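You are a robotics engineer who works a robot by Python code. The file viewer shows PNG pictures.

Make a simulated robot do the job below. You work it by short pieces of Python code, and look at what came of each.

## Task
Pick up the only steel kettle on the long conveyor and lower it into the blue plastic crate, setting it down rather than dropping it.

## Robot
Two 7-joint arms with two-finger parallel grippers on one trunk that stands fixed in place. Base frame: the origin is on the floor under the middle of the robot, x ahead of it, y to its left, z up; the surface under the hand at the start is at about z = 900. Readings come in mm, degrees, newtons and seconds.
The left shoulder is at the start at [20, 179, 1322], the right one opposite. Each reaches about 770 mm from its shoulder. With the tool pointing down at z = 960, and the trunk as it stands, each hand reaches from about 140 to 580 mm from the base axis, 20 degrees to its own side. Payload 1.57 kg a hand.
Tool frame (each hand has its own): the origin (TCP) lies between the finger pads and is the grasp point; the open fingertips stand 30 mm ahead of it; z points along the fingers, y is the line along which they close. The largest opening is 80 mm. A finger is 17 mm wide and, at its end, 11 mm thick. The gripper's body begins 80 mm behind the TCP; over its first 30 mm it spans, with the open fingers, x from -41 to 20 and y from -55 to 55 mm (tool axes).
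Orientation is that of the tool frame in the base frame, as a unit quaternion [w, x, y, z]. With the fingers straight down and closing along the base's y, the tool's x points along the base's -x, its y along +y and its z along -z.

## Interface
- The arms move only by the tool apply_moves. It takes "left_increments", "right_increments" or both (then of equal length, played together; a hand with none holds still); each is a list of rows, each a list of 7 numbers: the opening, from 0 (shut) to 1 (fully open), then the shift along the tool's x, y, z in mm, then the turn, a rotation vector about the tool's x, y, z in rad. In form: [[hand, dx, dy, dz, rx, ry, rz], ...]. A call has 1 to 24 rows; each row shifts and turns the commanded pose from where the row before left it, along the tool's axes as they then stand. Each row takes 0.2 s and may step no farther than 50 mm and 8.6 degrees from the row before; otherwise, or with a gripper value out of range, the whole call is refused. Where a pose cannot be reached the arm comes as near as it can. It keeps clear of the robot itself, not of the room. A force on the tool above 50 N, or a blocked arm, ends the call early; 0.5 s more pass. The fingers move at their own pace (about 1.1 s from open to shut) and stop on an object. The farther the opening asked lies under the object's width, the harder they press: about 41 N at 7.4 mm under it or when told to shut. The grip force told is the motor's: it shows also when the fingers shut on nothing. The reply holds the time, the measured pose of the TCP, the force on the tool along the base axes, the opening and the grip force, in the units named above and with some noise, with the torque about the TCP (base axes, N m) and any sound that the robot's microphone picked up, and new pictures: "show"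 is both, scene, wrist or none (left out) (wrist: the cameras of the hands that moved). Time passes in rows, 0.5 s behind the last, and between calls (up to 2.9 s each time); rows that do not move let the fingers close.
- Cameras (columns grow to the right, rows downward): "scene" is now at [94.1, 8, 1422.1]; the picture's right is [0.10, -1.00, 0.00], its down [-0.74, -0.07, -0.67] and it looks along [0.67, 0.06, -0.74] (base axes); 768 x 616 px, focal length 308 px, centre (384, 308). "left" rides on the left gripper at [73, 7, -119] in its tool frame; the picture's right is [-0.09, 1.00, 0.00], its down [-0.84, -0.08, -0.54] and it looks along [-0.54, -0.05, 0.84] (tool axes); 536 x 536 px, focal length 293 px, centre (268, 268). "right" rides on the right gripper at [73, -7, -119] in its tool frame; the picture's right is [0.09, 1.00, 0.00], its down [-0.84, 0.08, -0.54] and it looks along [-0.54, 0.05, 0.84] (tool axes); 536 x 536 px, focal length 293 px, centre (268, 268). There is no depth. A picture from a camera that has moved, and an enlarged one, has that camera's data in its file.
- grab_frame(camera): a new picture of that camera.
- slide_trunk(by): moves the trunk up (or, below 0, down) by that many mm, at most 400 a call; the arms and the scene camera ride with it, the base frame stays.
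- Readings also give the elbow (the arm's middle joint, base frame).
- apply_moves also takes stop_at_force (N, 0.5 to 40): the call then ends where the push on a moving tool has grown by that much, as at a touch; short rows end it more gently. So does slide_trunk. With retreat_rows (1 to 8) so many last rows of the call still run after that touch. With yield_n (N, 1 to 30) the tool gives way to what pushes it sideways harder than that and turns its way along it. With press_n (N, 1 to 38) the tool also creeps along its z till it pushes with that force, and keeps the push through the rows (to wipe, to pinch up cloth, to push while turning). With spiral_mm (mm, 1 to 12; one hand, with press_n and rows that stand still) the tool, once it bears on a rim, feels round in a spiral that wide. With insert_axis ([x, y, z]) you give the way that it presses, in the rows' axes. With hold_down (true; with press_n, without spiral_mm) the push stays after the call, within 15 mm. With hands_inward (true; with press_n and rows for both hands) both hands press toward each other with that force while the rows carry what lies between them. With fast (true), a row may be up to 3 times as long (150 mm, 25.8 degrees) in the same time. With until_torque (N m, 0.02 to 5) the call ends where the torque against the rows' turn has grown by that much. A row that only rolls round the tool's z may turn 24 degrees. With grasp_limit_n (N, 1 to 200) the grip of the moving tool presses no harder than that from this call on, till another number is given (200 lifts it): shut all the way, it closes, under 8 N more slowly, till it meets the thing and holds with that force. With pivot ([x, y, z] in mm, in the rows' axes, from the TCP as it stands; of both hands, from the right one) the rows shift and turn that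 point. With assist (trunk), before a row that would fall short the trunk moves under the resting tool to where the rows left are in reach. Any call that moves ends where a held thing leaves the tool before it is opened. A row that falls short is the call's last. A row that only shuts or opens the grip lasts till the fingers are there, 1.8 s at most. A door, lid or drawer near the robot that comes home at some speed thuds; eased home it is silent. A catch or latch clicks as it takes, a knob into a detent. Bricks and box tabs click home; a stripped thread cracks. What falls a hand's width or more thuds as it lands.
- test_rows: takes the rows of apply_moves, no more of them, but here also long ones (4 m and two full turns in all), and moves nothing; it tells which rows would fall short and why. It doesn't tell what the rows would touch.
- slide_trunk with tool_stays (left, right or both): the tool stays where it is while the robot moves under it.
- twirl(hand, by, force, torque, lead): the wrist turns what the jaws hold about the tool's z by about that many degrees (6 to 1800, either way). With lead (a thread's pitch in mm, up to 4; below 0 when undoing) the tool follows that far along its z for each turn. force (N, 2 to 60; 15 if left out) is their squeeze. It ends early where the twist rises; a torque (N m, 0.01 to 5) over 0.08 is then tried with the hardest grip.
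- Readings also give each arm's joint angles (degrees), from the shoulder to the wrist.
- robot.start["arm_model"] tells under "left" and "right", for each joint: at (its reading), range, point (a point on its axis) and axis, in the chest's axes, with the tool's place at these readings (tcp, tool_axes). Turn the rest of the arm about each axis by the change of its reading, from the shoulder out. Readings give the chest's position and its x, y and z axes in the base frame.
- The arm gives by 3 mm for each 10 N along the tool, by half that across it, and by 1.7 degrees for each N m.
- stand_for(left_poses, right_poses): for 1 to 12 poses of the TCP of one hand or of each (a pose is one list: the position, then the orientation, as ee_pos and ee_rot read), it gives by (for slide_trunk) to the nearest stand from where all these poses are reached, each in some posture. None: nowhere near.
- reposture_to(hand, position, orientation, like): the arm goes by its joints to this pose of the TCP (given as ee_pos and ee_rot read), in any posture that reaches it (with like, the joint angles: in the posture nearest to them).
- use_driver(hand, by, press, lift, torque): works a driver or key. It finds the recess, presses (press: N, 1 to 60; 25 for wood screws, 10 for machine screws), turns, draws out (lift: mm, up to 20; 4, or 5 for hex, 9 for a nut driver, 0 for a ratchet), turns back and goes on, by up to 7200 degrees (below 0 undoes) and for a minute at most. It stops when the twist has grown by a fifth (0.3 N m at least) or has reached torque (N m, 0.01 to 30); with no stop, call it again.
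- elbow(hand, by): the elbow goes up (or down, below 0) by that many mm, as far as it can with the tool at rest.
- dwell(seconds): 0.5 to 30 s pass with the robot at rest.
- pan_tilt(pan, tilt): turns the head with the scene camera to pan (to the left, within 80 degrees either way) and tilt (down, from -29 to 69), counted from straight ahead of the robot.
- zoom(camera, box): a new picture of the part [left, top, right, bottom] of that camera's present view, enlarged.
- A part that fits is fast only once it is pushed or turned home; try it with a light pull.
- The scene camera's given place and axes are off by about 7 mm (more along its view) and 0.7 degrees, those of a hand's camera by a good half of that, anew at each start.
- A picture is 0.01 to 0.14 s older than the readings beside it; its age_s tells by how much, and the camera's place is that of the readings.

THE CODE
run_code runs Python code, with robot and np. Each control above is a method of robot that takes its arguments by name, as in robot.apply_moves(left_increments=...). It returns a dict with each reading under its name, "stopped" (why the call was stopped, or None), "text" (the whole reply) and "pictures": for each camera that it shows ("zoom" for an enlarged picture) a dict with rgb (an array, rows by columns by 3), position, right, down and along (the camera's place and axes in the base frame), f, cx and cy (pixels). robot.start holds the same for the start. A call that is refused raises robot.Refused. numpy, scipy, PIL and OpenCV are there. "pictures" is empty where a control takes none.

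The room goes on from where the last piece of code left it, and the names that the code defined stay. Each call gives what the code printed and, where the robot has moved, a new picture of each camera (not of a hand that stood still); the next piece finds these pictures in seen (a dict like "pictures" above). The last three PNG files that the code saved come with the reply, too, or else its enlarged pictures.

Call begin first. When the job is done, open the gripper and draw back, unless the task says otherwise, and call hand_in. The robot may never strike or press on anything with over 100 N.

Request:
begin()

```text
The code runs in /workdir/runs/start0.
clock: 0.0
left_ee_pos: [355.9, 324.8, 1299.4]
left_ee_rot: [0.0, 0.0, 1.0, 0.0]
left_wrist_force: [0.5, -0.5, 0.0]
left_moment: [0.02, 0.02, -0.01]
left_width: 80.1
left_gripper_force: 0.0
left_joint angles: [-18.9, 124.9, 30.5, 97.7, 123.4, -92.3, 23.5]
left_elbow: [100.3, 409.0, 1480.8]
right_ee_pos: [335.4, -52.4, 1313.3]
right_ee_rot: [0.0, 0.002, 1.0, 0.0]
right_wrist_force: [0.3, 0.0, 0.6]
right_moment: [0.01, -0.01, 0.0]
right_width: 79.8
right_gripper_force: 0.0
right_joint angles: [104.9, 26.7, -67.3, 102.4, -68.9, 114.7, -96.9]
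right_elbow: [280.1, -289.2, 1402.2]
trunk travel left (down, up): [-375.0, 195.0]
chest position: [-0.4, -0.6, 1322.1]
chest axes: [[1.0, -0.0004, 0.0], [0.0004, 1.0, 0.0], [0.0, 0.0, 1.0]]
head pan, tilt: [5.5, 47.8]
at 0 s; pictures: scene, right, left
```

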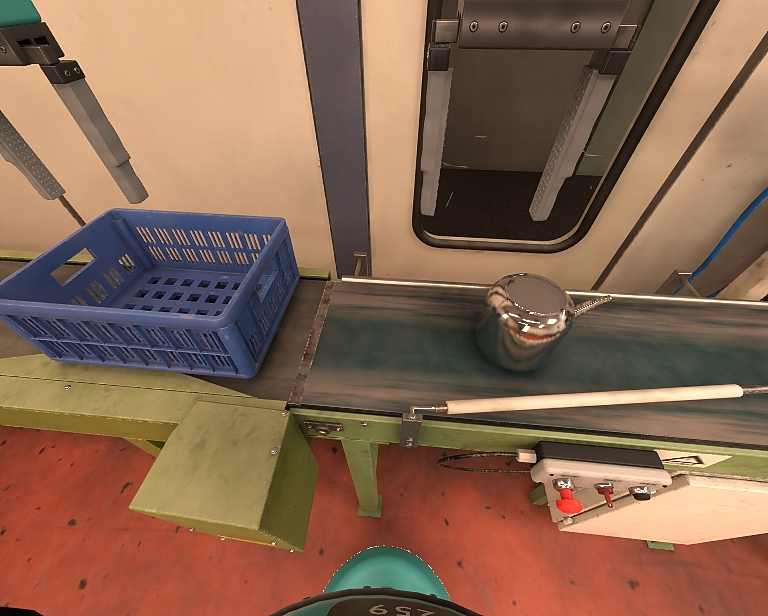

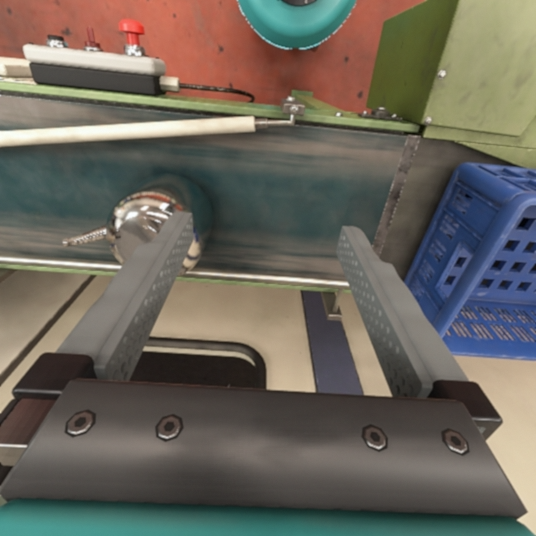

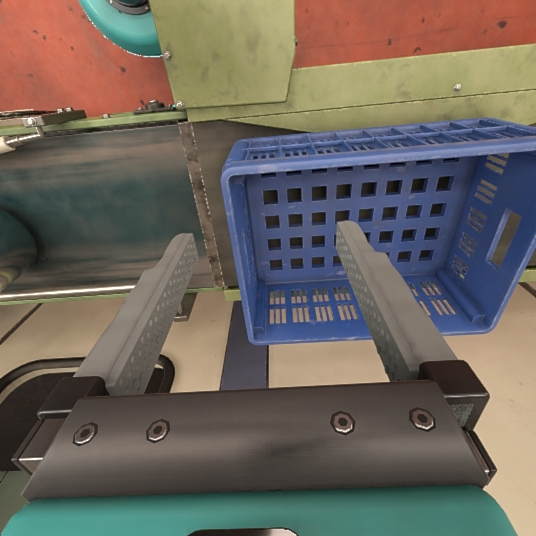

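```python
import numpy as np, json
from PIL import Image
print(robot.start.keys())
for k,v in robot.start['pictures'].items():
    print(k,{a:(b if a!='rgb' else b.shape) for a,b in v.items()})
print(robot.start['arm_model'])
z=robot.zoom(camera='scene',box=[460,250,630,390])
print(z['text'])
z2=robot.zoom(camera='right',box=[50,160,230,300])
print(z2['text'])
```

```text
dict_keys(['stopped', 'text', 'clock', 'left_ee_pos', 'left_ee_rot', 'left_wrist_force', 'left_moment', 'left_width', 'left_gripper_force', 'left_joint angles', 'left_elbow', 'right_ee_pos', 'right_ee_rot', 'right_wrist_force', 'right_moment', 'right_width', 'right_gripper_force', 'right_joint angles', 'right_elbow', 'trunk travel left (down, up)', 'chest position', 'chest axes', 'head pan, tilt', 'pictures', 'arm_model'])
scene {'position': array([  94.1,    8. , 1422.1]), 'right': array([ 0.0954, -0.9954,  0.    ]), 'down': array([-0.7378, -0.0707, -0.6713]), 'along': array([ 0.6682,  0.064 , -0.7412]), 'f': 308.3, 'cx': 384.0, 'cy': 308.0, 'age_s': 0.025, 'rgb': (616, 768, 3)}
right {'position': array([ 260.9,  -57.9, 1434.1]), 'right': array([-0.0913,  0.9959,  0.0014]), 'down': array([0.8377, 0.076 , 0.5408]), 'along': array([ 0.5385,  0.0505, -0.8412]), 'f': 292.8, 'cx': 268.0, 'cy': 268.0, 'age_s': 0.044, 'rgb': (536, 536, 3)}
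left {'position': array([ 282.3,  331.2, 1418.6]), 'right': array([ 0.0924,  0.9957, -0.0021]), 'down': array([ 0.8363, -0.0765,  0.543 ]), 'along': array([ 0.5405, -0.0519, -0.8398]), 'f': 292.8, 'cx': 268.0, 'cy': 268.0, 'age_s': 0.03, 'rgb': (536, 536, 3)}
{'left': {'at': [-18.93, 124.86, 30.47, 97.69, 123.43, -92.31, 23.46], 'range': [[-66.0, 170.0], [-23.0, 147.0], [-147.0, 147.0], [2.0, 144.0], [-164.0, 164.0], [-115.0, 115.0], [-172.0, 172.0]], 'point': [[20.0, 113.2, 0.0], [20.0, 179.2, 0.0], [36.2, 250.9, 47.2], [100.9, 410.0, 160.7], [188.6, 397.7, 179.8], [356.2, 325.1, 187.2], [356.2, 325.2, 132.2]], 'axis': [[0.0, -1.0, 0.0], [0.9459, 0.0, -0.3244], [-0.1854, -0.8206, -0.5406], [0.2503, 0.4926, -0.8335], [-0.9169, 0.3971, -0.0406], [-0.3974, -0.9176, -0.0007], [-0.0006, -0.0004, 1.0]], 'slides': [False, False, False, False, False, False, False], 'tcp': [356.3, 325.2, -22.8], 'tool_axes': [[-1.0, -0.0008, -0.0006], [-0.0008, 1.0, 0.0004], [0.0006, 0.0004, -1.0]]}, 'right': {'at': [104.89, 26.71, -67.34, 102.35, -68.89, 114.73, -96.92], 'range': [[-66.0, 170.0], [-23.0, 147.0], [-147.0, 147.0], [2.0, 144.0], [-164.0, 164.0], [-115.0, 115.0], [-172.0, 172.0]], 'point': [[20.0, -113.2, 0.0], [20.0, -179.2, 0.0], [95.4, -218.5, 20.0], [279.9, -286.8, 80.4], [315.1, -216.7, 125.7], [335.3, -51.9, 202.2], [335.3, -51.9, 147.2]], 'axis': [[0.0, -1.0, 0.0], [0.2569, 0.0, -0.9664], [0.8633, -0.4495, 0.2295], [-0.4045, -0.3442, 0.8473], [0.1102, 0.9014, 0.4188], [-0.9926, 0.1212, 0.0004], [-0.0004, 0.0005, -1.0]], 'slides': [False, False, False, False, False, False, False], 'tcp': [335.2, -51.8, -7.8], 'tool_axes': [[-1.0, 0.0007, 0.0004], [0.0007, 1.0, 0.0005], [-0.0004, 0.0005, -1.0]]}}
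4.40 times; it has an f, cx and cy of its own
2.98 times; it has an f, cx and cy of its own
at 0 s; pictures: 002_zoom.png, 003_zoom.png
```

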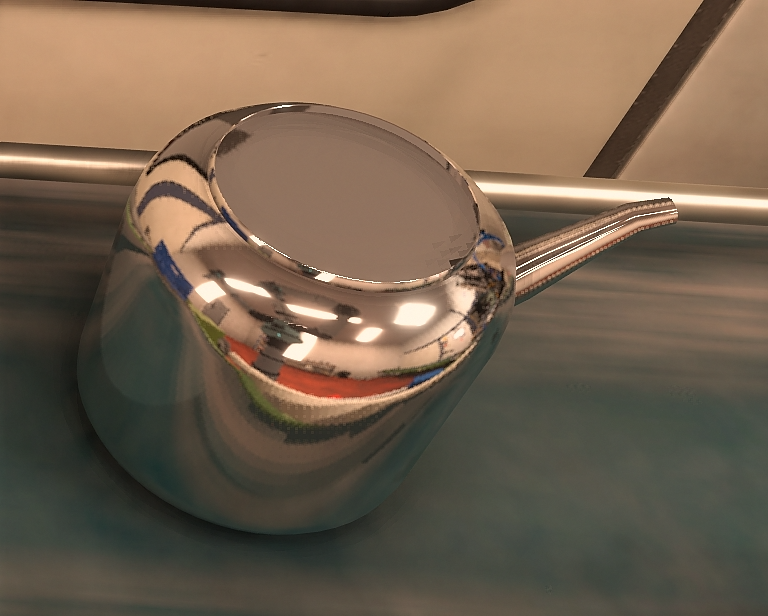

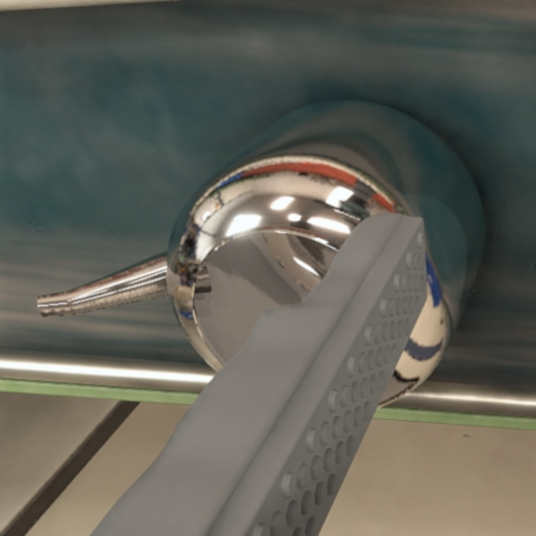

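```python
def save(p,name):
    Image.fromarray(p['rgb']).save(name)
def ray(p,u,v):
    d=np.array(p['along'])+np.array(p['right'])*(u-p['cx'])/p['f']+np.array(p['down'])*(v-p['cy'])/p['f']
    return np.array(p['position'],float),d/np.linalg.norm(d)
def onz(p,u,v,z):
    o,d=ray(p,u,v); return o+d*(z-o[2])/d[2]
def tri(*rs):
    A=np.zeros((3,3));b=np.zeros(3)
    for o,d in rs:
        M=np.eye(3)-np.outer(d,d);A+=M;b+=M@o
    x=np.linalg.solve(A,b)
    return x,[float(np.linalg.norm((np.eye(3)-np.outer(d,d))@(x-o))) for o,d in rs]
def proj(p,X):
    v=np.array(X,float)-np.array(p['position']);z=v@p['along']
    return np.array([p['cx']+p['f']*(v@p['right'])/z,p['cy']+p['f']*(v@p['down'])/z])
S0=robot.start['pictures']
zs=z['pictures']['zoom'];zr=z2['pictures']['zoom']
print('spout tip',tri(ray(zs,677,209),ray(zr,38,306)))
r=robot.pan_tilt(pan=-45,tilt=40); save(r['pictures']['scene'],'a.png'); SA=r['pictures']['scene']
r=robot.pan_tilt(pan=50,tilt=40); save(r['pictures']['scene'],'b.png'); SB=r['pictures']['scene']
r=robot.pan_tilt(pan=-10,tilt=48); print(r['text'])
```

```text
spout tip (array([ 490.56537791, -340.08042413, 1049.29087799]), [0.9389519866089596, 0.9389519866087158])
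clock: 5.4
left_ee_pos: [355.8, 324.9, 1299.4]
left_ee_rot: [0.0, 0.0, 1.0, 0.0]
left_wrist_force: [0.7, 1.0, -0.4]
left_moment: [0.01, -0.02, -0.01]
left_width: 80.1
left_gripper_force: 0.0
left_joint angles: [-18.9, 124.9, 30.5, 97.7, 123.4, -92.3, 23.5]
left_elbow: [100.3, 409.0, 1480.8]
right_ee_pos: [335.4, -52.2, 1313.3]
right_ee_rot: [0.0, 0.001, 1.0, 0.0]
right_wrist_force: [0.2, -0.4, -0.3]
right_moment: [0.03, 0.01, -0.02]
right_width: 79.8
right_gripper_force: 0.0
right_joint angles: [104.9, 26.7, -67.3, 102.4, -68.9, 114.7, -96.9]
right_elbow: [280.1, -289.2, 1402.2]
trunk travel left (down, up): [-375.0, 195.0]
chest position: [-0.4, -0.6, 1322.1]
chest axes: [[1.0, 0.0, 0.0], [0.0, 1.0, 0.0], [0.0, 0.0, 1.0]]
head pan, tilt: [-10.1, 48.0]
at 5 s; pictures: scene, a.png, b.png
```

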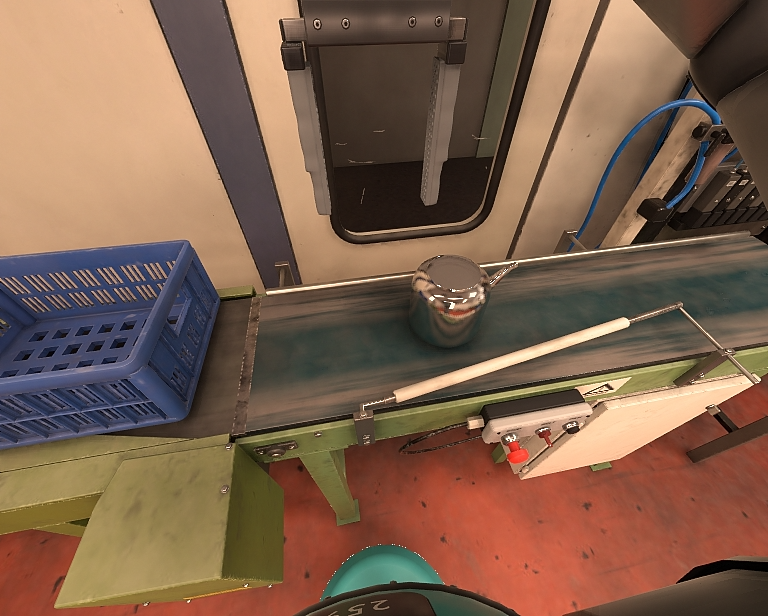

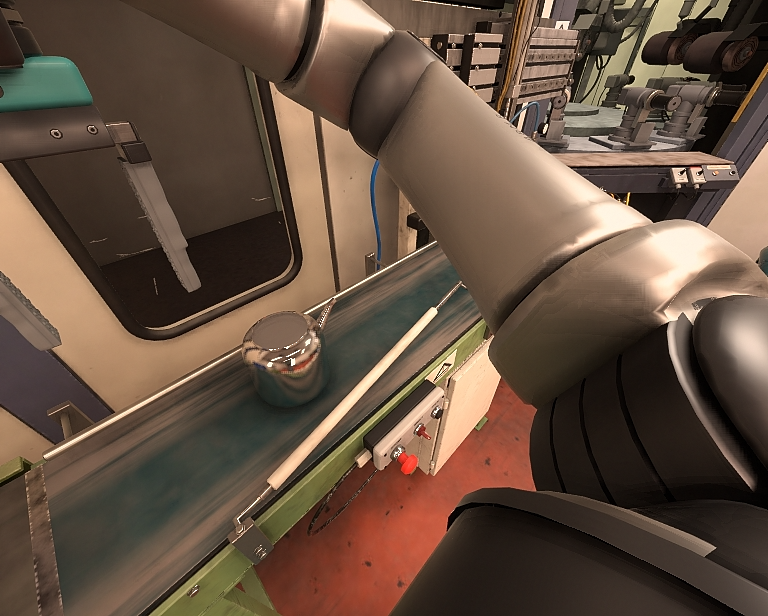

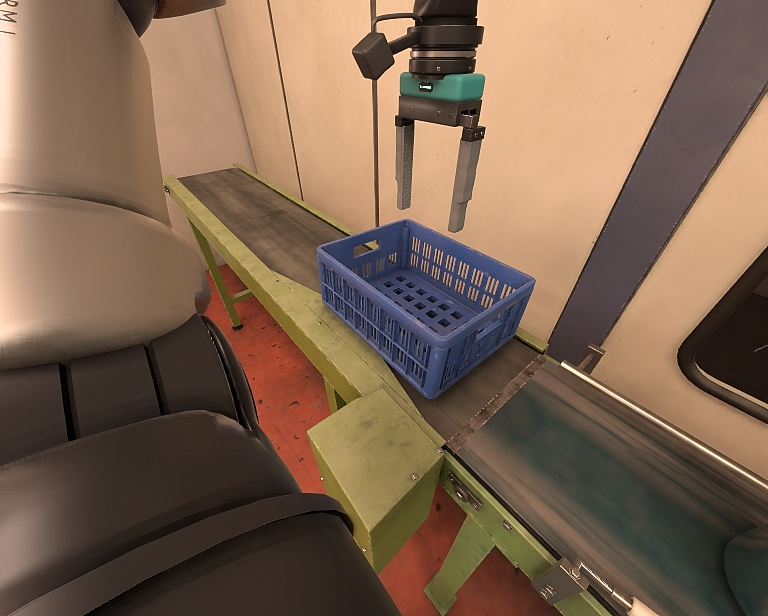

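```python
SC=r['pictures']['scene']
z3=robot.zoom(camera='scene',box=[395,235,530,360]); zc=z3['pictures']['zoom']
for nm,(u,v) in dict(base_near=(285,534),base_left=(80,385)).items(): print(nm,onz(zs,u,v,900))
for zt in (1020,1040,1060,1080):
    print(zt,[onz(zs,u,v,zt).round() for u,v in [(213,170),(482,228),(290,104),(390,283),(347,193)]])
    print('  r',[onz(zr,u,v,zt).round() for u,v in [(195,290),(265,230)]])
print('crate')
p=S0['scene'];q=S0['left']
for nm,a,b in [('near right',(232,322),(226,170)),('far right',(284,219),(250,342)),('far left',(113,210),(492,331))]:
    print(nm,tri(ray(p,*a),ray(q,*b)))
print('belt corner',tri(ray(p,291,403),ray(q,180,122)),tri(ray(p,291,403),ray(S0['right'],420,136)))
```

```text
base_near [ 426.30468871 -228.19861481  900.        ]
base_left [ 499.90958605 -147.27157938  900.        ]
1020 [array([ 527., -179., 1020.]), array([ 503., -283., 1020.]), array([ 573., -221., 1020.]), array([ 469., -238., 1020.]), array([ 518., -233., 1020.])]
  r [array([ 491., -277., 1020.]), array([ 453., -236., 1020.])]
1040 [array([ 505., -170., 1040.]), array([ 482., -268., 1040.]), array([ 549., -209., 1040.]), array([ 450., -226., 1040.]), array([ 497., -221., 1040.])]
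  r [array([ 480., -267., 1040.]), array([ 443., -227., 1040.])]
1060 [array([ 484., -161., 1060.]), array([ 462., -254., 1060.]), array([ 525., -198., 1060.]), array([ 431., -213., 1060.]), array([ 476., -209., 1060.])]
  r [array([ 468., -256., 1060.]), array([ 434., -218., 1060.])]
1080 [array([ 462., -152., 1080.]), array([ 442., -239., 1080.]), array([ 502., -187., 1080.]), array([ 413., -201., 1080.]), array([ 455., -197., 1080.])]
  r [array([ 457., -246., 1080.]), array([ 425., -210., 1080.])]
crate
near right (array([ 371.53891973,  270.29834897, 1055.71838231]), [1.5109123720763507, 1.5109123720764095])
far right (array([ 642.77706601,  268.14540154, 1073.65492801]), [4.315429870361808, 4.31542987036176])
far left (array([ 672.03328123,  679.00961999, 1055.01971772]), [5.6382387845958775, 5.6382387845960285])
belt corner (array([321.46242409, 190.70944001, 910.58175706]), [5.294585213118576, 5.294585213118559]) (array([313.65484622, 191.98375856, 920.2181942 ]), [2.698372327487978, 2.698372327487856])
at 5 s; pictures: 008_zoom.png
```

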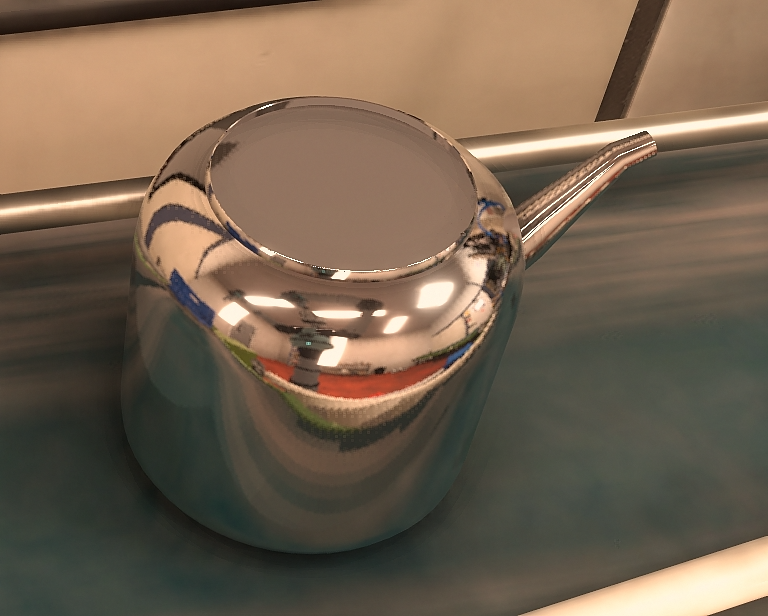

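```python
from scipy.spatial.transform import Rotation as Rot
def q2R(q): return Rot.from_quat([q[1],q[2],q[3],q[0]]).as_matrix()
def R2q(R):
    x=Rot.from_matrix(R).as_quat(); return [float(x[3]),float(x[0]),float(x[1]),float(x[2])]
last=r
def pose(h,rr=None):
    rr=rr or last
    return np.array(rr[h+'_ee_pos'],float),q2R(rr[h+'_ee_rot'])
def rows_to(p0,R0,p1,R1,g,step=30,ang=6,n=None):
    rv=Rot.from_matrix(R0.T@R1).as_rotvec()
    if n is None: n=int(max(1,np.ceil(np.linalg.norm(p1-p0)/step),np.ceil(np.degrees(np.linalg.norm(rv))/ang)))
    rows=[];R=R0.copy()
    for i in range(n):
        d=R.T@((p1-p0)/n)
        rows.append([float(g),*map(float,d),*map(float,rv/n)])
        R=R@Rot.from_rotvec(rv/n).as_matrix()
    return rows
def brief(rr,hs=('left','right')):
    print('t',rr['clock'],'stopped',rr['stopped'])
    for h in hs:
        print(' ',h,rr[h+'_ee_pos'],rr[h+'_ee_rot'],'F',rr[h+'_wrist_force'],'M',rr[h+'_moment'],'w',rr[h+'_width'],'g',rr[h+'_gripper_force'],'J',rr[h+'_joint angles'],'elb',rr[h+'_elbow'])
def go(h,p1,R1=None,g=1,step=30,ang=6,**kw):
    global last
    p0,R0=pose(h)
    if R1 is None:R1=R0
    rows=rows_to(p0,R0,np.array(p1,float),R1,g,step,ang)
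    while rows:
        last=robot.apply_moves(**{h+'_increments':rows[:24]},**kw); rows=rows[24:]
        if last['stopped']: print(last['text']); break
    brief(last,(h,)); return last
def test(h,p1,R1=None,g=1):
    p0,R0=pose(h)
    if R1 is None:R1=R0
    rows=rows_to(p0,R0,np.array(p1,float),R1,g,45,8)
    t=robot.test_rows(**{h+'_increments':rows[:24]}); print(t['text']); return t
Rdown=q2R([0,0,1,0])
test('right',[400,-210,1260],Rdown)
go('right',[400,-210,1260],Rdown)
f=robot.grab_frame(camera='right'); R1p=f['pictures']['right']
c=proj(R1p,[476,-209,1020]);print(c)
zr1=robot.zoom(camera='right',box=[c[0]-100,c[1]-100,c[0]+100,c[1]+100])['pictures']['zoom']
```

```text
every row is in reach
t 7.1 stopped None
  right [398.3, -210.4, 1261.1] [-0.001, 0.001, 1.0, 0.001] F [0.4, 0.4, 0.1] M [0.02, 0.01, -0.05] w 79.8 g 0.1 J [110.1, 51.3, -88.4, 98.6, -74.4, 104.9, -130.4] elb [212.5, -387.0, 1392.3]
[262.53968177 216.28893324]
at 7 s; pictures: scene, right, 012_zoom.png
```

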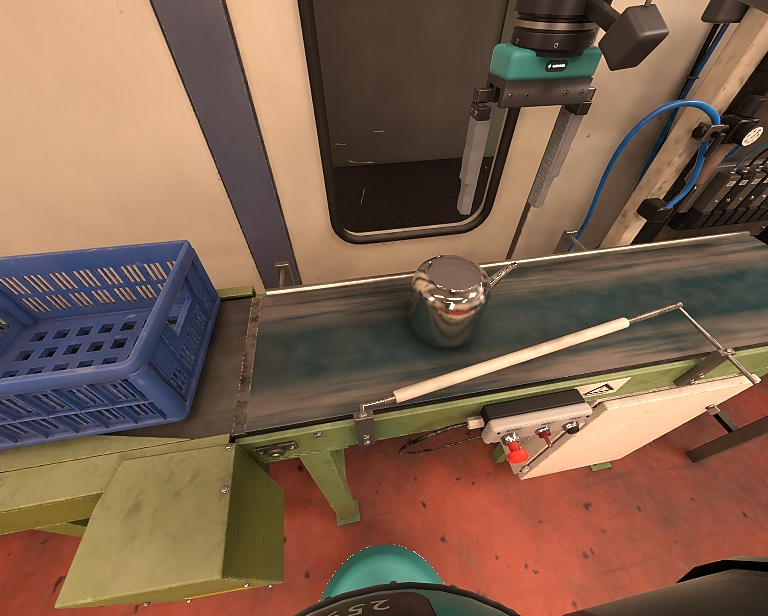

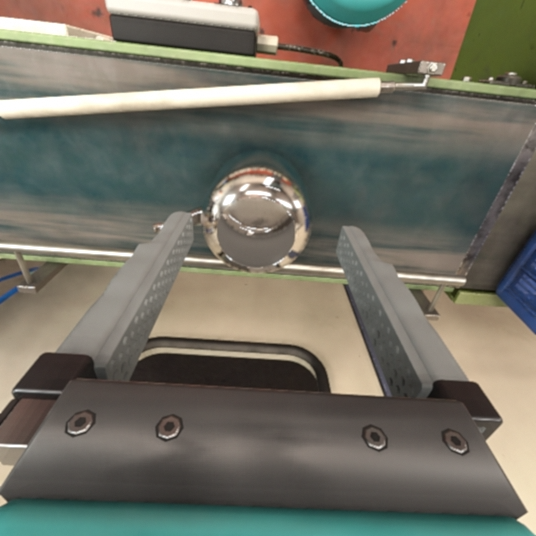

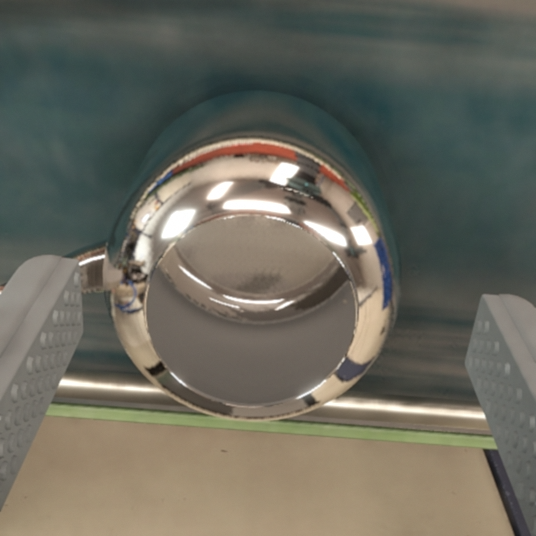

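```python
def zoom_at(cam,X,half,name=None):
    p=robot.grab_frame(camera=cam)['pictures'][cam]
    c=proj(p,X); W=p['rgb'].shape[1];H=p['rgb'].shape[0]
    l=min(max(c[0]-half,0),W-2*half);t=min(max(c[1]-half,0),H-2*half)
    zz=robot.zoom(camera=cam,box=[float(l),float(t),float(l+2*half),float(t+2*half)])['pictures']['zoom']
    if name: save(zz,name)
    return zz
go('right',[535,-205,1230],Rdown)
robot.dwell(seconds=0.5)
zr2=zoom_at('right',[476,-209,1030],110,'top.png')
zl0=zoom_at('left',[476,-209,1000],60,'l0.png')
```

```text
t 8.6 stopped None
  right [537.0, -203.8, 1228.9] [-0.002, 0.001, 1.0, 0.001] F [0.1, 0.3, -0.1] M [-0.02, 0.02, 0.02] w 79.8 g 0.2 J [103.8, 26.8, -92.6, 50.5, -82.6, 100.8, -155.8] elb [287.7, -286.5, 1383.2]
at 9 s; pictures: scene, right, top.png, l0.png
```

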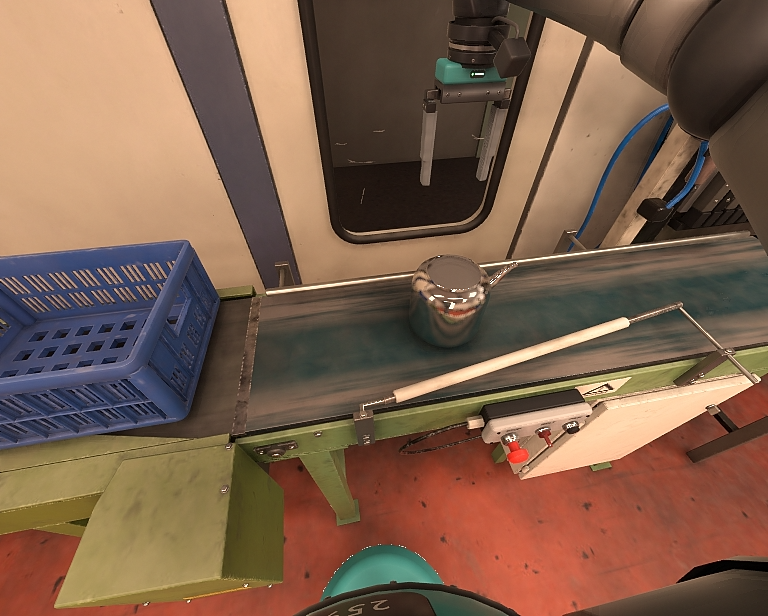

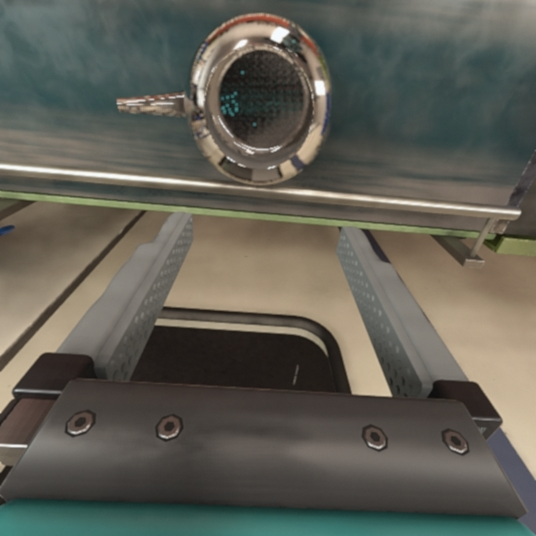

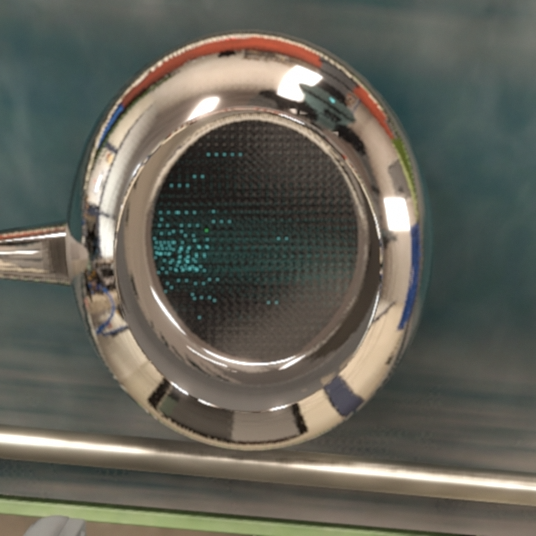

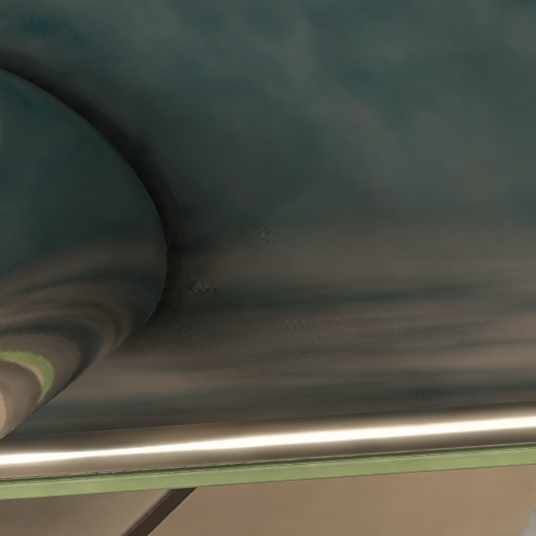

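```python
from scipy.optimize import least_squares
import cv2
rim={ 'zr2':(zr2,[(245,112),(116,255),(383,255),(258,410),(165,381),(326,386)]),
 'zr1':(zr1,[(248,215),(145,305),(357,300),(250,405),(165,365),(336,374)]),
 'zc':(zc,[(208,180),(478,205),(315,103),(350,272),(235,235)]),
 'zs':(zs,[(213,170),(482,228),(290,108),(390,283)])}
def res(x,keys):
    out=[]
    for k in keys:
        p,pts=rim[k]
        for u,v in pts:
            X=onz(p,u,v,x[2]); out.append(np.hypot(X[0]-x[0],X[1]-x[1])-x[3])
    return out
for keys in (['zr1','zr2'],['zr1','zr2','zc','zs']):
    s=least_squares(res,[476,-209,1055,46],args=(keys,)); print(keys,s.x.round(1),np.round(s.fun,1))
K=s.x.copy()
print('spout',tri(ray(zs,677,209),ray(zr,38,306),ray(zc,652,142),ray(seen['right'],117,105)))
def circ(c,r,z,n=90):
    a=np.linspace(0,2*np.pi,n);return np.c_[c[0]+r*np.cos(a),c[1]+r*np.sin(a),np.full(n,z)]
def overlay(p,curves,name=None):
    im=p['rgb'].copy()
    for C,col in curves:
        pts=np.array([proj(p,X) for X in C])
        cv2.polylines(im,[np.round(pts*16).astype(np.int32)],False,col,1,cv2.LINE_AA,4)
    if name: Image.fromarray(im).save(name)
    return im
cur=[(circ(K,K[3],K[2]),(255,0,0)),(circ(K,67,K[2]-25),(0,255,0)),(circ(K,72,920),(255,255,0))]
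overlay(zr1,cur,'o1.png');overlay(zr2,cur,'o2.png');overlay(zc,cur,'o3.png');
```

```text
['zr1', 'zr2'] [ 489.2 -214.9 1048.8   49.4] [-0.4  0.3 -0.3 -1.1  0.2  1.  -0.2 -0.1  0.5 -0.9  1.1  0. ]
['zr1', 'zr2', 'zc', 'zs'] [ 489.6 -214.8 1047.7   49.3] [-0.2  0.7 -0.1 -0.6  0.7  1.3  0.5  0.3  0.8 -0.9  1.2  0.1  0.3  0.1
 -2.6 -1.8  2.  -0.4  1.  -0.2 -2.2]
spout (array([ 494.10329589, -343.05171072, 1045.0136766 ]), [0.798654247693411, 1.6446706106356517, 1.8667977877767372, 0.9364288167666778])
at 9 s; pictures: o1.png, o2.png, o3.png
```

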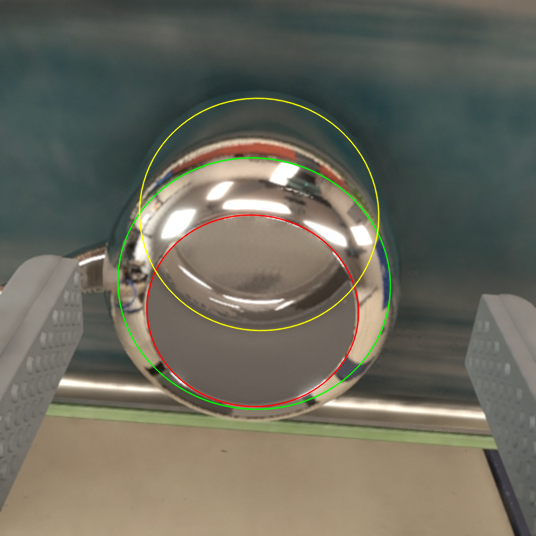

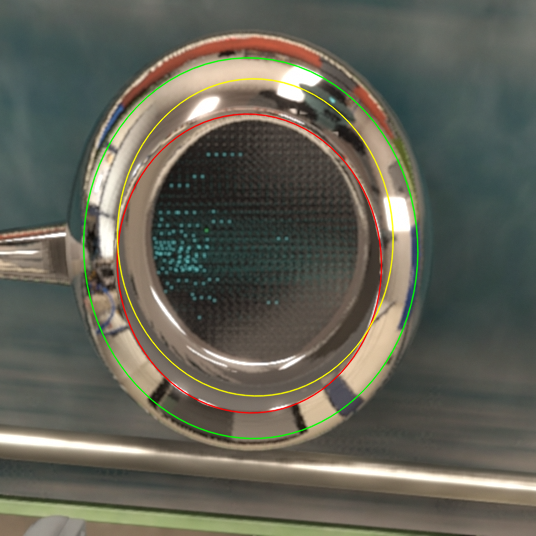

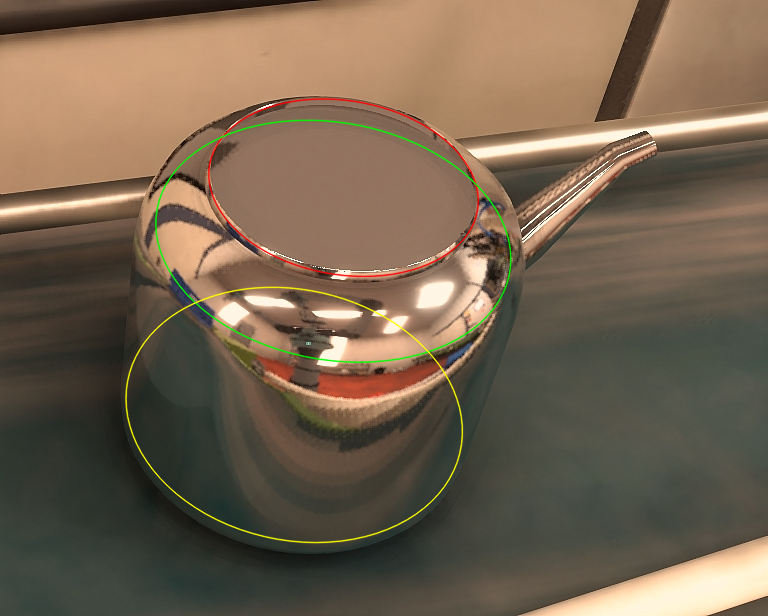

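```python
AM=robot.start['arm_model']
def fk(h,q):
    m=AM[h];R=np.eye(3);t=np.zeros(3);pts=[]
    for i in range(7):
        a=np.array(m['axis'][i]);a=a/np.linalg.norm(a);p=np.array(m['point'][i])
        pts.append(R@p+t)
        Ri=Rot.from_rotvec(a*np.radians(q[i]-m['at'][i])).as_matrix()
        t=t+R@(p-Ri@p);R=R@Ri
    return R@np.array(m['tcp'])+t,R@np.array(m['tool_axes']).T,pts
print(fk('right',last['right_joint angles'])[0]+last['chest position'],last['right_ee_pos'])
def Rg(phi,th,sgn=1):
    f,t=np.radians(phi),np.radians(th)
    zz=np.array([np.sin(t)*np.cos(f),np.sin(t)*np.sin(f),-np.cos(t)])
    yy=sgn*np.array([np.cos(t)*np.cos(f),np.cos(t)*np.sin(f),np.sin(t)])
    return np.c_[np.cross(yy,zz),yy,zz]
def gp(c,ztop,phi,th,d=8,off=4,sgn=1):
    R=Rg(phi,th,sgn);f=np.radians(phi)
    lip=np.array([c[0]+49*np.cos(f),c[1]+49*np.sin(f),ztop])
    return lip+R[:,2]*d+sgn*R[:,1]*off,R
for th in (30,35,40,45,50):
  for phi in (-55,-40,-25):
    o=[]
    for sgn in (1,-1):
        p,R=gp(K,1048,phi,th,sgn=sgn)
        s=robot.stand_for(left_poses=[list(map(float,p))+R2q(R)])
        o.append(s.get('by',s['text']))
    print(th,phi,o)
print(s)
```

```text
[ 536.62177861 -202.82658563 1228.83066036] [537.0, -203.8, 1228.9]
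30 -55 [None, None]
30 -40 [None, None]
30 -25 [None, None]
35 -55 [None, None]
35 -40 [None, None]
35 -25 [None, None]
40 -55 [None, None]
40 -40 [None, None]
40 -25 [None, None]
45 -55 [-100.0, -100.0]
45 -40 [-100.0, -100.0]
45 -25 [-100.0, -100.0]
50 -55 [-100.0, -100.0]
50 -40 [-100.0, -100.0]
50 -25 [-100.0, -100.0]
{'stopped': None, 'text': 'by: -100.0', 'by': -100.0, 'pictures': {}}
at 9 s; pictures: scene
```

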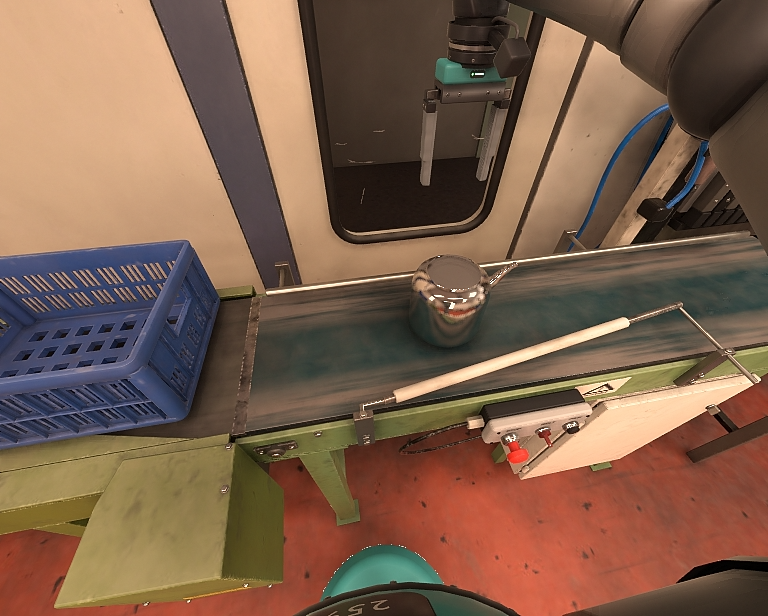

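```python
def ik(h,p,R,chest,q0,w=0.02):
    rg=np.array(AM[h]['range']);mid=rg.mean(1);half=(rg[:,1]-rg[:,0])/2
    def f(q):
        pp,RR,_=fk(h,q)
        return np.r_[pp+chest-p,200*Rot.from_matrix(RR.T@R).as_rotvec(),w*50*((q-mid)/half)**4]
    s=least_squares(f,np.clip(q0,rg[:,0]+1,rg[:,1]-1),bounds=(rg[:,0],rg[:,1]))
    return s.x,np.linalg.norm(s.fun[:6]),np.min(np.minimum(s.x-rg[:,0],rg[:,1]-s.x))
rng=np.random.default_rng(0)
def iks(h,p,R,chest,n=10):
    rg=np.array(AM[h]['range']);out=[]
    for i in range(n):
        q,e,m=ik(h,p,R,chest,rng.uniform(rg[:,0],rg[:,1]))
        if e<1.5 and not any(np.abs(q-o[0]).max()<10 for o in out): out.append((q,e,m))
    return out
ch=np.array([-0.4,-0.6,1222.])
for th in (40,45,50):
  for sgn in (1,-1):
    p,R=gp(K,1048,-40,th,sgn=sgn)
    for q,e,m in iks('left',p,R,ch,8): print(th,sgn,q.round(),round(e,1),round(m),(fk('left',q)[2][3]+ch).round())
def Rlook(phi,th):
    f,t=np.radians(phi),np.radians(th)
    zz=np.array([np.sin(t)*np.cos(f),np.sin(t)*np.sin(f),-np.cos(t)])
    yy=np.array([-np.sin(f),np.cos(f),0])
    return np.c_[np.cross(yy,zz),yy,zz]
test('right',[380,-400,1260],Rdown)
test('right',[342,-392,1240],Rlook(50,50))
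```

```text
40 1 [  88.  -17.  -91.   48. -111.   53.  122.] 0.0 6 [ 290.   66. 1213.]
40 -1 [ 85. -17. -86.  48.  64. -55. 120.] 0.0 6 [ 289.   66. 1203.]
40 -1 [  89.  -17.  -92.   48. -110.   52.  -58.] 0.0 6 [ 290.   66. 1215.]
45 1 [ 84. -13. -87.  55.  57. -52. -53.] 0.0 10 [ 295.   83. 1195.]
45 1 [  86.  -13.  -91.   55. -119.   50.  129.] 0.0 10 [ 296.   84. 1204.]
45 -1 [  88.  -13.  -94.   55. -117.   48.  -50.] 0.0 10 [ 296.   83. 1212.]
45 -1 [ 82. -14. -83.  55.  54. -54. 125.] 0.0 9 [ 294.   83. 1185.]
50 1 [ 82. -11. -86.  61.  49. -50. -47.] 0.0 12 [ 298.   97. 1183.]
50 -1 [  88.  -11.  -96.   61. -124.   44.  -41.] 0.0 12 [ 300.   97. 1209.]
50 -1 [ 77. -11. -78.  61.  43. -53. 128.] 0.0 12 [ 294.   95. 1163.]
every row is in reach
right hand would fall short: row 5, 6, 7, 8, 9 (row 5: joint 7 at its end (1 is at the shoulder); short by 22.0 mm and 6.0 degrees; another posture of the arm reaches the last pose; with assist the robot looks for a place from which the rows are in reach)
at 9 s; pictures: scene
```

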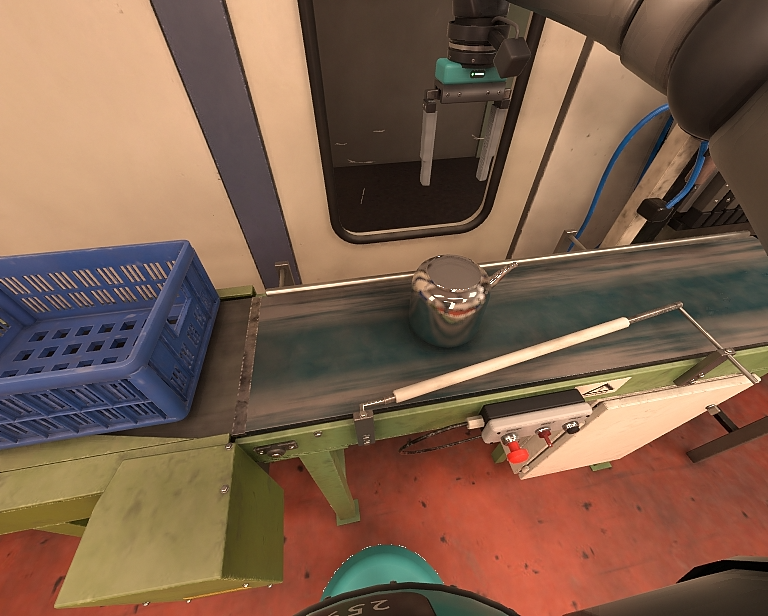

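```python
camp={'right':np.array([73,-7,-119.]),'left':np.array([73,7,-119.])}
def look_pose(h,campos,target,roll):
    # view direction in tool axes: upper part of picture
    vt=np.array([-0.36,0.03 if h=='right' else -0.03,0.93]);vt/=np.linalg.norm(vt)
    d=np.array(target,float)-np.array(campos,float);d/=np.linalg.norm(d)
    phi=np.degrees(np.arctan2(d[1],d[0]));th=np.degrees(np.arccos(-d[2]))
    Rv=Rlook(phi,th)@Rot.from_rotvec([0,0,np.radians(roll)]).as_matrix()
    xt=np.array([1.,0,0]);xt-=vt*(xt@vt);xt/=np.linalg.norm(xt)
    Rt=np.c_[xt,np.cross(vt,xt),vt]
    R=Rv@Rt.T
    return np.array(campos)-R@camp[h],R
for roll in (0,-45,-90,45,90):
    p,R=look_pose('right',[300,-470,1150],[505,-230,1030],roll)
    q,e,m=ik('right',p,R,ch,np.array(last['right_joint angles']))
    print(roll,p.round(),R[:,2].round(2),q.round(),round(e,1),round(m),(fk('right',q)[2][3]+ch).round())
```

```text
0 [ 387. -363. 1125.] [ 0.51  0.54 -0.67] [ -11.  139.  -33.  102. -150.  -50. -114.] 0.0 8 [  82. -383. 1423.]
-45 [ 372. -355. 1116.] [ 0.72  0.42 -0.55] [  15.  128.  -45.  120. -154.  -24. -162.] 0.0 10 [  -2. -422. 1384.]
-90 [ 364. -357. 1098.] [ 0.85  0.44 -0.3 ] [ 134.   77. -147.  144. -164.   65. -172.] 176.8 0 [  93. -460. 1260.]
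45 [ 400. -377. 1120.] [ 0.33  0.74 -0.59] [  32.   49.   24.   88.  -87.  115. -172.] 34.5 0 [ 138. -407. 1081.]
90 [ 403. -388. 1104.] [ 0.28  0.89 -0.36] [  34.   66.   -9.   61.  -51.  100. -163.] 0.0 9 [ 110. -445. 1137.]
at 9 s; pictures: none, as the robot has not moved
```

```python
pR,RR=look_pose('right',[275,-490,1160],[505,-230,1030],0)
print(pR,RR[:,2])
for q,e,m in iks('right',pR,RR,ch,14): print(q.round(),round(e,1),round(m),(fk('right',q)[2][3]+ch).round())
go('right',[380,-400,1270],Rdown)
```

```text
[ 363.76505276 -384.88815048 1135.27623613] [ 0.51873222  0.53773227 -0.66465095]
[ 28. 114. -38. 101. -25.  52. 108.] 0.0 33 [  -8. -453. 1322.]
[  -6.  139.  -40.  101. -151.  -54. -115.] 0.0 8 [  64. -383. 1428.]
[137.  13. 117. 101.  75.  90.  36.] 0.0 25 [ 217. -271. 1417.]
[-18.  73.  46. 101. 111. -83. -42.] 0.0 32 [  17. -464. 1151.]
[ 99. 101. -87. 101. 126. -68. -51.] 0.0 38 [  -8. -471. 1219.]
t 11.3 stopped None
  right [380.0, -401.5, 1269.5] [0.003, -0.004, 1.0, 0.0] F [-0.9, 0.2, 0.8] M [0.01, 0.02, 0.02] w 79.8 g 0.1 J [114.7, 70.2, -91.1, 85.4, -83.1, 112.3, -164.0] elb [134.4, -445.7, 1372.4]
at 11 s; pictures: scene, right
```

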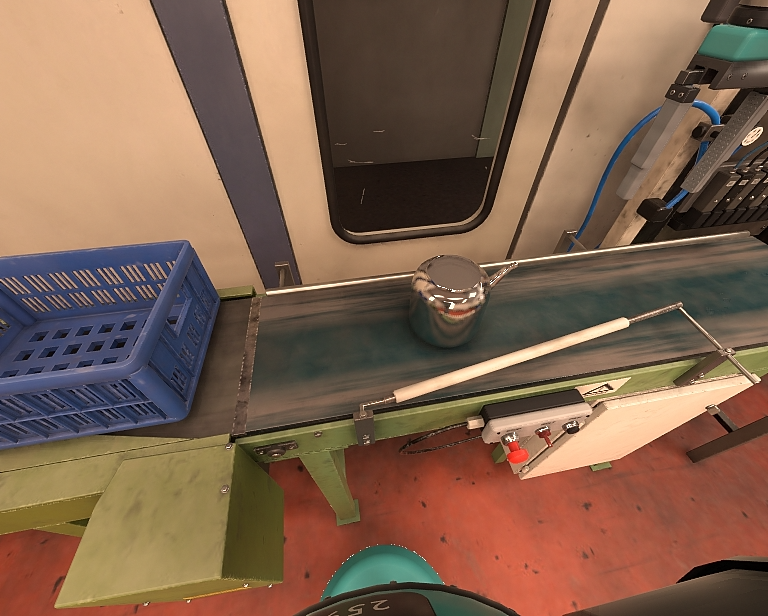

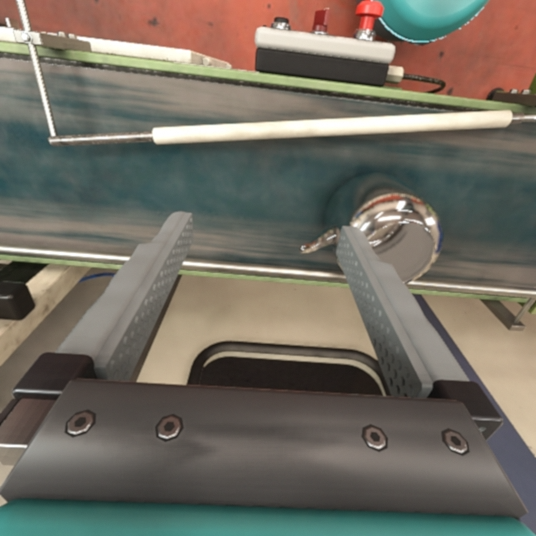

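```python
def jpath(h,q0,q1,chest,n=10):
    for s in np.linspace(0,1,n+1):
        q=np.array(q0)*(1-s)+np.array(q1)*s
        p,R,pts=fk(h,q);print(round(s,1),(p+chest).round(),R[:,2].round(2),'elb',(pts[3]+chest).round(),'wr',(pts[5]+chest).round())
ch0=np.array(last['chest position'])
qR,e,m=ik('right',pR+[0,0,110],RR,ch0,np.array([105,90,-87,101,-54,68,129.]),w=0.001);print(qR.round(),e,m)
jpath('right',last['right_joint angles'],qR,ch0,6)
pL=np.array([440,120,1290.]);RL=Rg(-20,45,1)
qL,e,m=ik('left',pL,RL,ch0,np.array([90,30,-87,90,57,-60,-53.]),w=0.001);print(qL.round(),e,m)
jpath('left',last['left_joint angles'],qL,ch0,8)
```

```text
[ 34. 111. -40. 101. -30.  56. 113.] 0.0001804764640812236 35.745185351505626
0.0 [ 380. -400. 1271.] [ 0.01  0.   -1.  ] elb [ 134. -443. 1374.] wr [ 379. -400. 1481.]
0.2 [ 375. -382. 1227.] [ 0.04  0.24 -0.97] elb [ 110. -456. 1344.] wr [ 366. -434. 1430.]
0.3 [ 365. -373. 1204.] [ 0.11  0.43 -0.9 ] elb [  79. -465. 1328.] wr [ 341. -463. 1392.]
0.5 [ 356. -373. 1200.] [ 0.21  0.55 -0.81] elb [  45. -470. 1328.] wr [ 311. -487. 1370.]
0.7 [ 351. -378. 1209.] [ 0.33  0.59 -0.74] elb [  15. -470. 1343.] wr [ 283. -502. 1364.]
0.8 [ 353. -384. 1226.] [ 0.43  0.58 -0.69] elb [  -5. -466. 1372.] wr [ 262. -506. 1371.]
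1.0 [ 364. -385. 1245.] [ 0.52  0.54 -0.66] elb [ -11. -457. 1408.] wr [ 255. -498. 1385.]
[107.  58. -83. 126.  75. -73. -37.] 6.506489006880366e-06 17.506293307125034
0.0 [ 357.  326. 1299.] [ 0.  0. -1.] elb [ 102.  410. 1483.] wr [ 357.  325. 1509.]
0.1 [ 339.  378. 1290.] [ 0.11 -0.01 -0.99] elb [  55.  437. 1458.] wr [ 317.  381. 1499.]
0.2 [ 332.  402. 1266.] [ 0.2  -0.05 -0.98] elb [  28.  456. 1418.] wr [ 290.  414. 1471.]
0.4 [ 342.  396. 1238.] [ 0.28 -0.11 -0.95] elb [  25.  468. 1373.] wr [ 283.  420. 1438.]
0.5 [ 367.  362. 1219.] [ 0.36 -0.17 -0.92] elb [  43.  471. 1336.] wr [ 292.  399. 1412.]
0.6 [ 398.  309. 1218.] [ 0.43 -0.22 -0.88] elb [  78.  466. 1313.] wr [ 308.  355. 1402.]
0.8 [ 425.  243. 1235.] [ 0.5  -0.25 -0.83] elb [ 122.  454. 1313.] wr [ 319.  296. 1409.]
0.9 [ 439.  177. 1262.] [ 0.58 -0.26 -0.77] elb [ 163.  435. 1335.] wr [ 317.  232. 1424.]
1.0 [ 440.  120. 1290.] [ 0.66 -0.24 -0.71] elb [ 192.  411. 1378.] wr [ 300.  171. 1439.]
at 11 s; pictures: none, as the robot has not moved
```

```python
last=robot.reposture_to(hand='right',position=list(map(float,pR+[0,0,110])),orientation=R2q(RR),like=list(map(float,qR)));brief(last)
last=robot.reposture_to(hand='left',position=[440,120,1310],orientation=R2q(RL),like=list(map(float,qL)));brief(last)
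```

```text
t 17.0 stopped None
  left [355.8, 324.8, 1299.4] [0.0, 0.0, 1.0, 0.0] F [0.3, 0.5, 0.3] M [0.0, 0.0, 0.0] w 80.1 g 0.1 J [-19.1, 124.8, 30.5, 97.8, 123.3, -92.2, 23.5] elb [101.7, 411.5, 1484.4]
  right [365.1, -384.6, 1245.5] [0.378, -0.369, 0.835, 0.155] F [0.5, -0.6, 0.1] M [0.02, -0.01, -0.03] w 79.8 g 0.0 J [34.5, 110.8, -39.5, 100.8, -31.1, 55.9, 113.9] elb [-8.5, -458.3, 1407.6]
t 21.7 stopped None
  left [439.4, 118.4, 1309.6] [0.313, 0.756, 0.531, 0.22] F [0.8, -1.3, 0.1] M [0.01, -0.01, 0.04] w 80.1 g 0.1 J [106.7, 56.1, -78.4, 123.9, 77.6, -76.6, -38.6] elb [195.2, 405.8, 1375.8]
  right [365.0, -385.0, 1245.2] [0.379, -0.37, 0.834, 0.155] F [-0.4, 0.2, -0.4] M [0.0, -0.02, 0.02] w 79.8 g 0.1 J [34.3, 111.0, -38.8, 100.5, -31.1, 56.5, 114.2] elb [-10.5, -459.2, 1405.2]
at 22 s; pictures: scene, right, left
```

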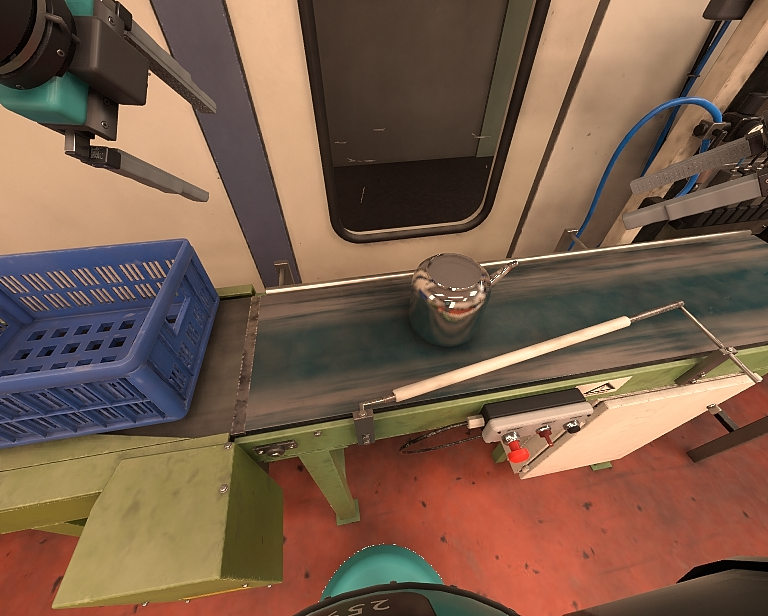

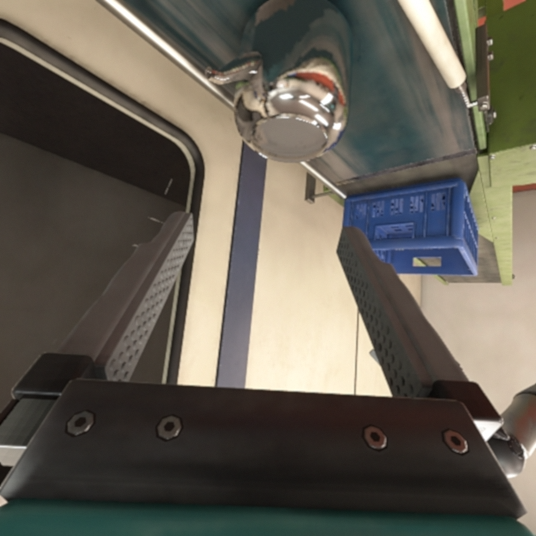

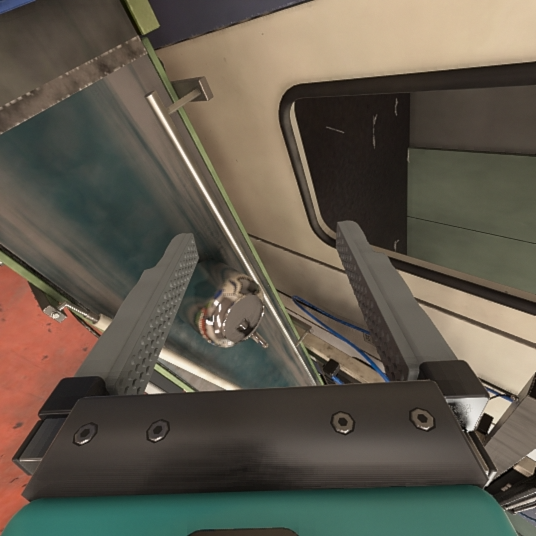

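```python
last=robot.slide_trunk(by=-100);brief(last);print(last['chest position'])
last=robot.pan_tilt(pan=-15,tilt=38)
zr3=zoom_at('right',[489,-215,990],100,'side.png')
zs3=zoom_at('scene',[489,-215,990],85,'side2.png')
```

```text
t 23.4 stopped None
  left [440.1, 119.6, 1211.3] [0.314, 0.755, 0.532, 0.22] F [-0.1, -0.4, 0.4] M [-0.02, 0.02, -0.01] w 80.1 g 0.0 J [106.8, 56.4, -79.1, 124.2, 77.4, -76.0, -38.3] elb [196.1, 406.7, 1279.4]
  right [364.0, -384.7, 1146.4] [0.379, -0.369, 0.834, 0.154] F [0.5, -0.4, -0.3] M [0.02, 0.0, 0.0] w 79.8 g 0.1 J [34.1, 111.1, -39.1, 100.7, -30.8, 56.0, 113.7] elb [-10.0, -458.8, 1308.6]
[0.0, -0.2, 1221.8]
at 25 s; pictures: scene, right, left, side.png, side2.png
```

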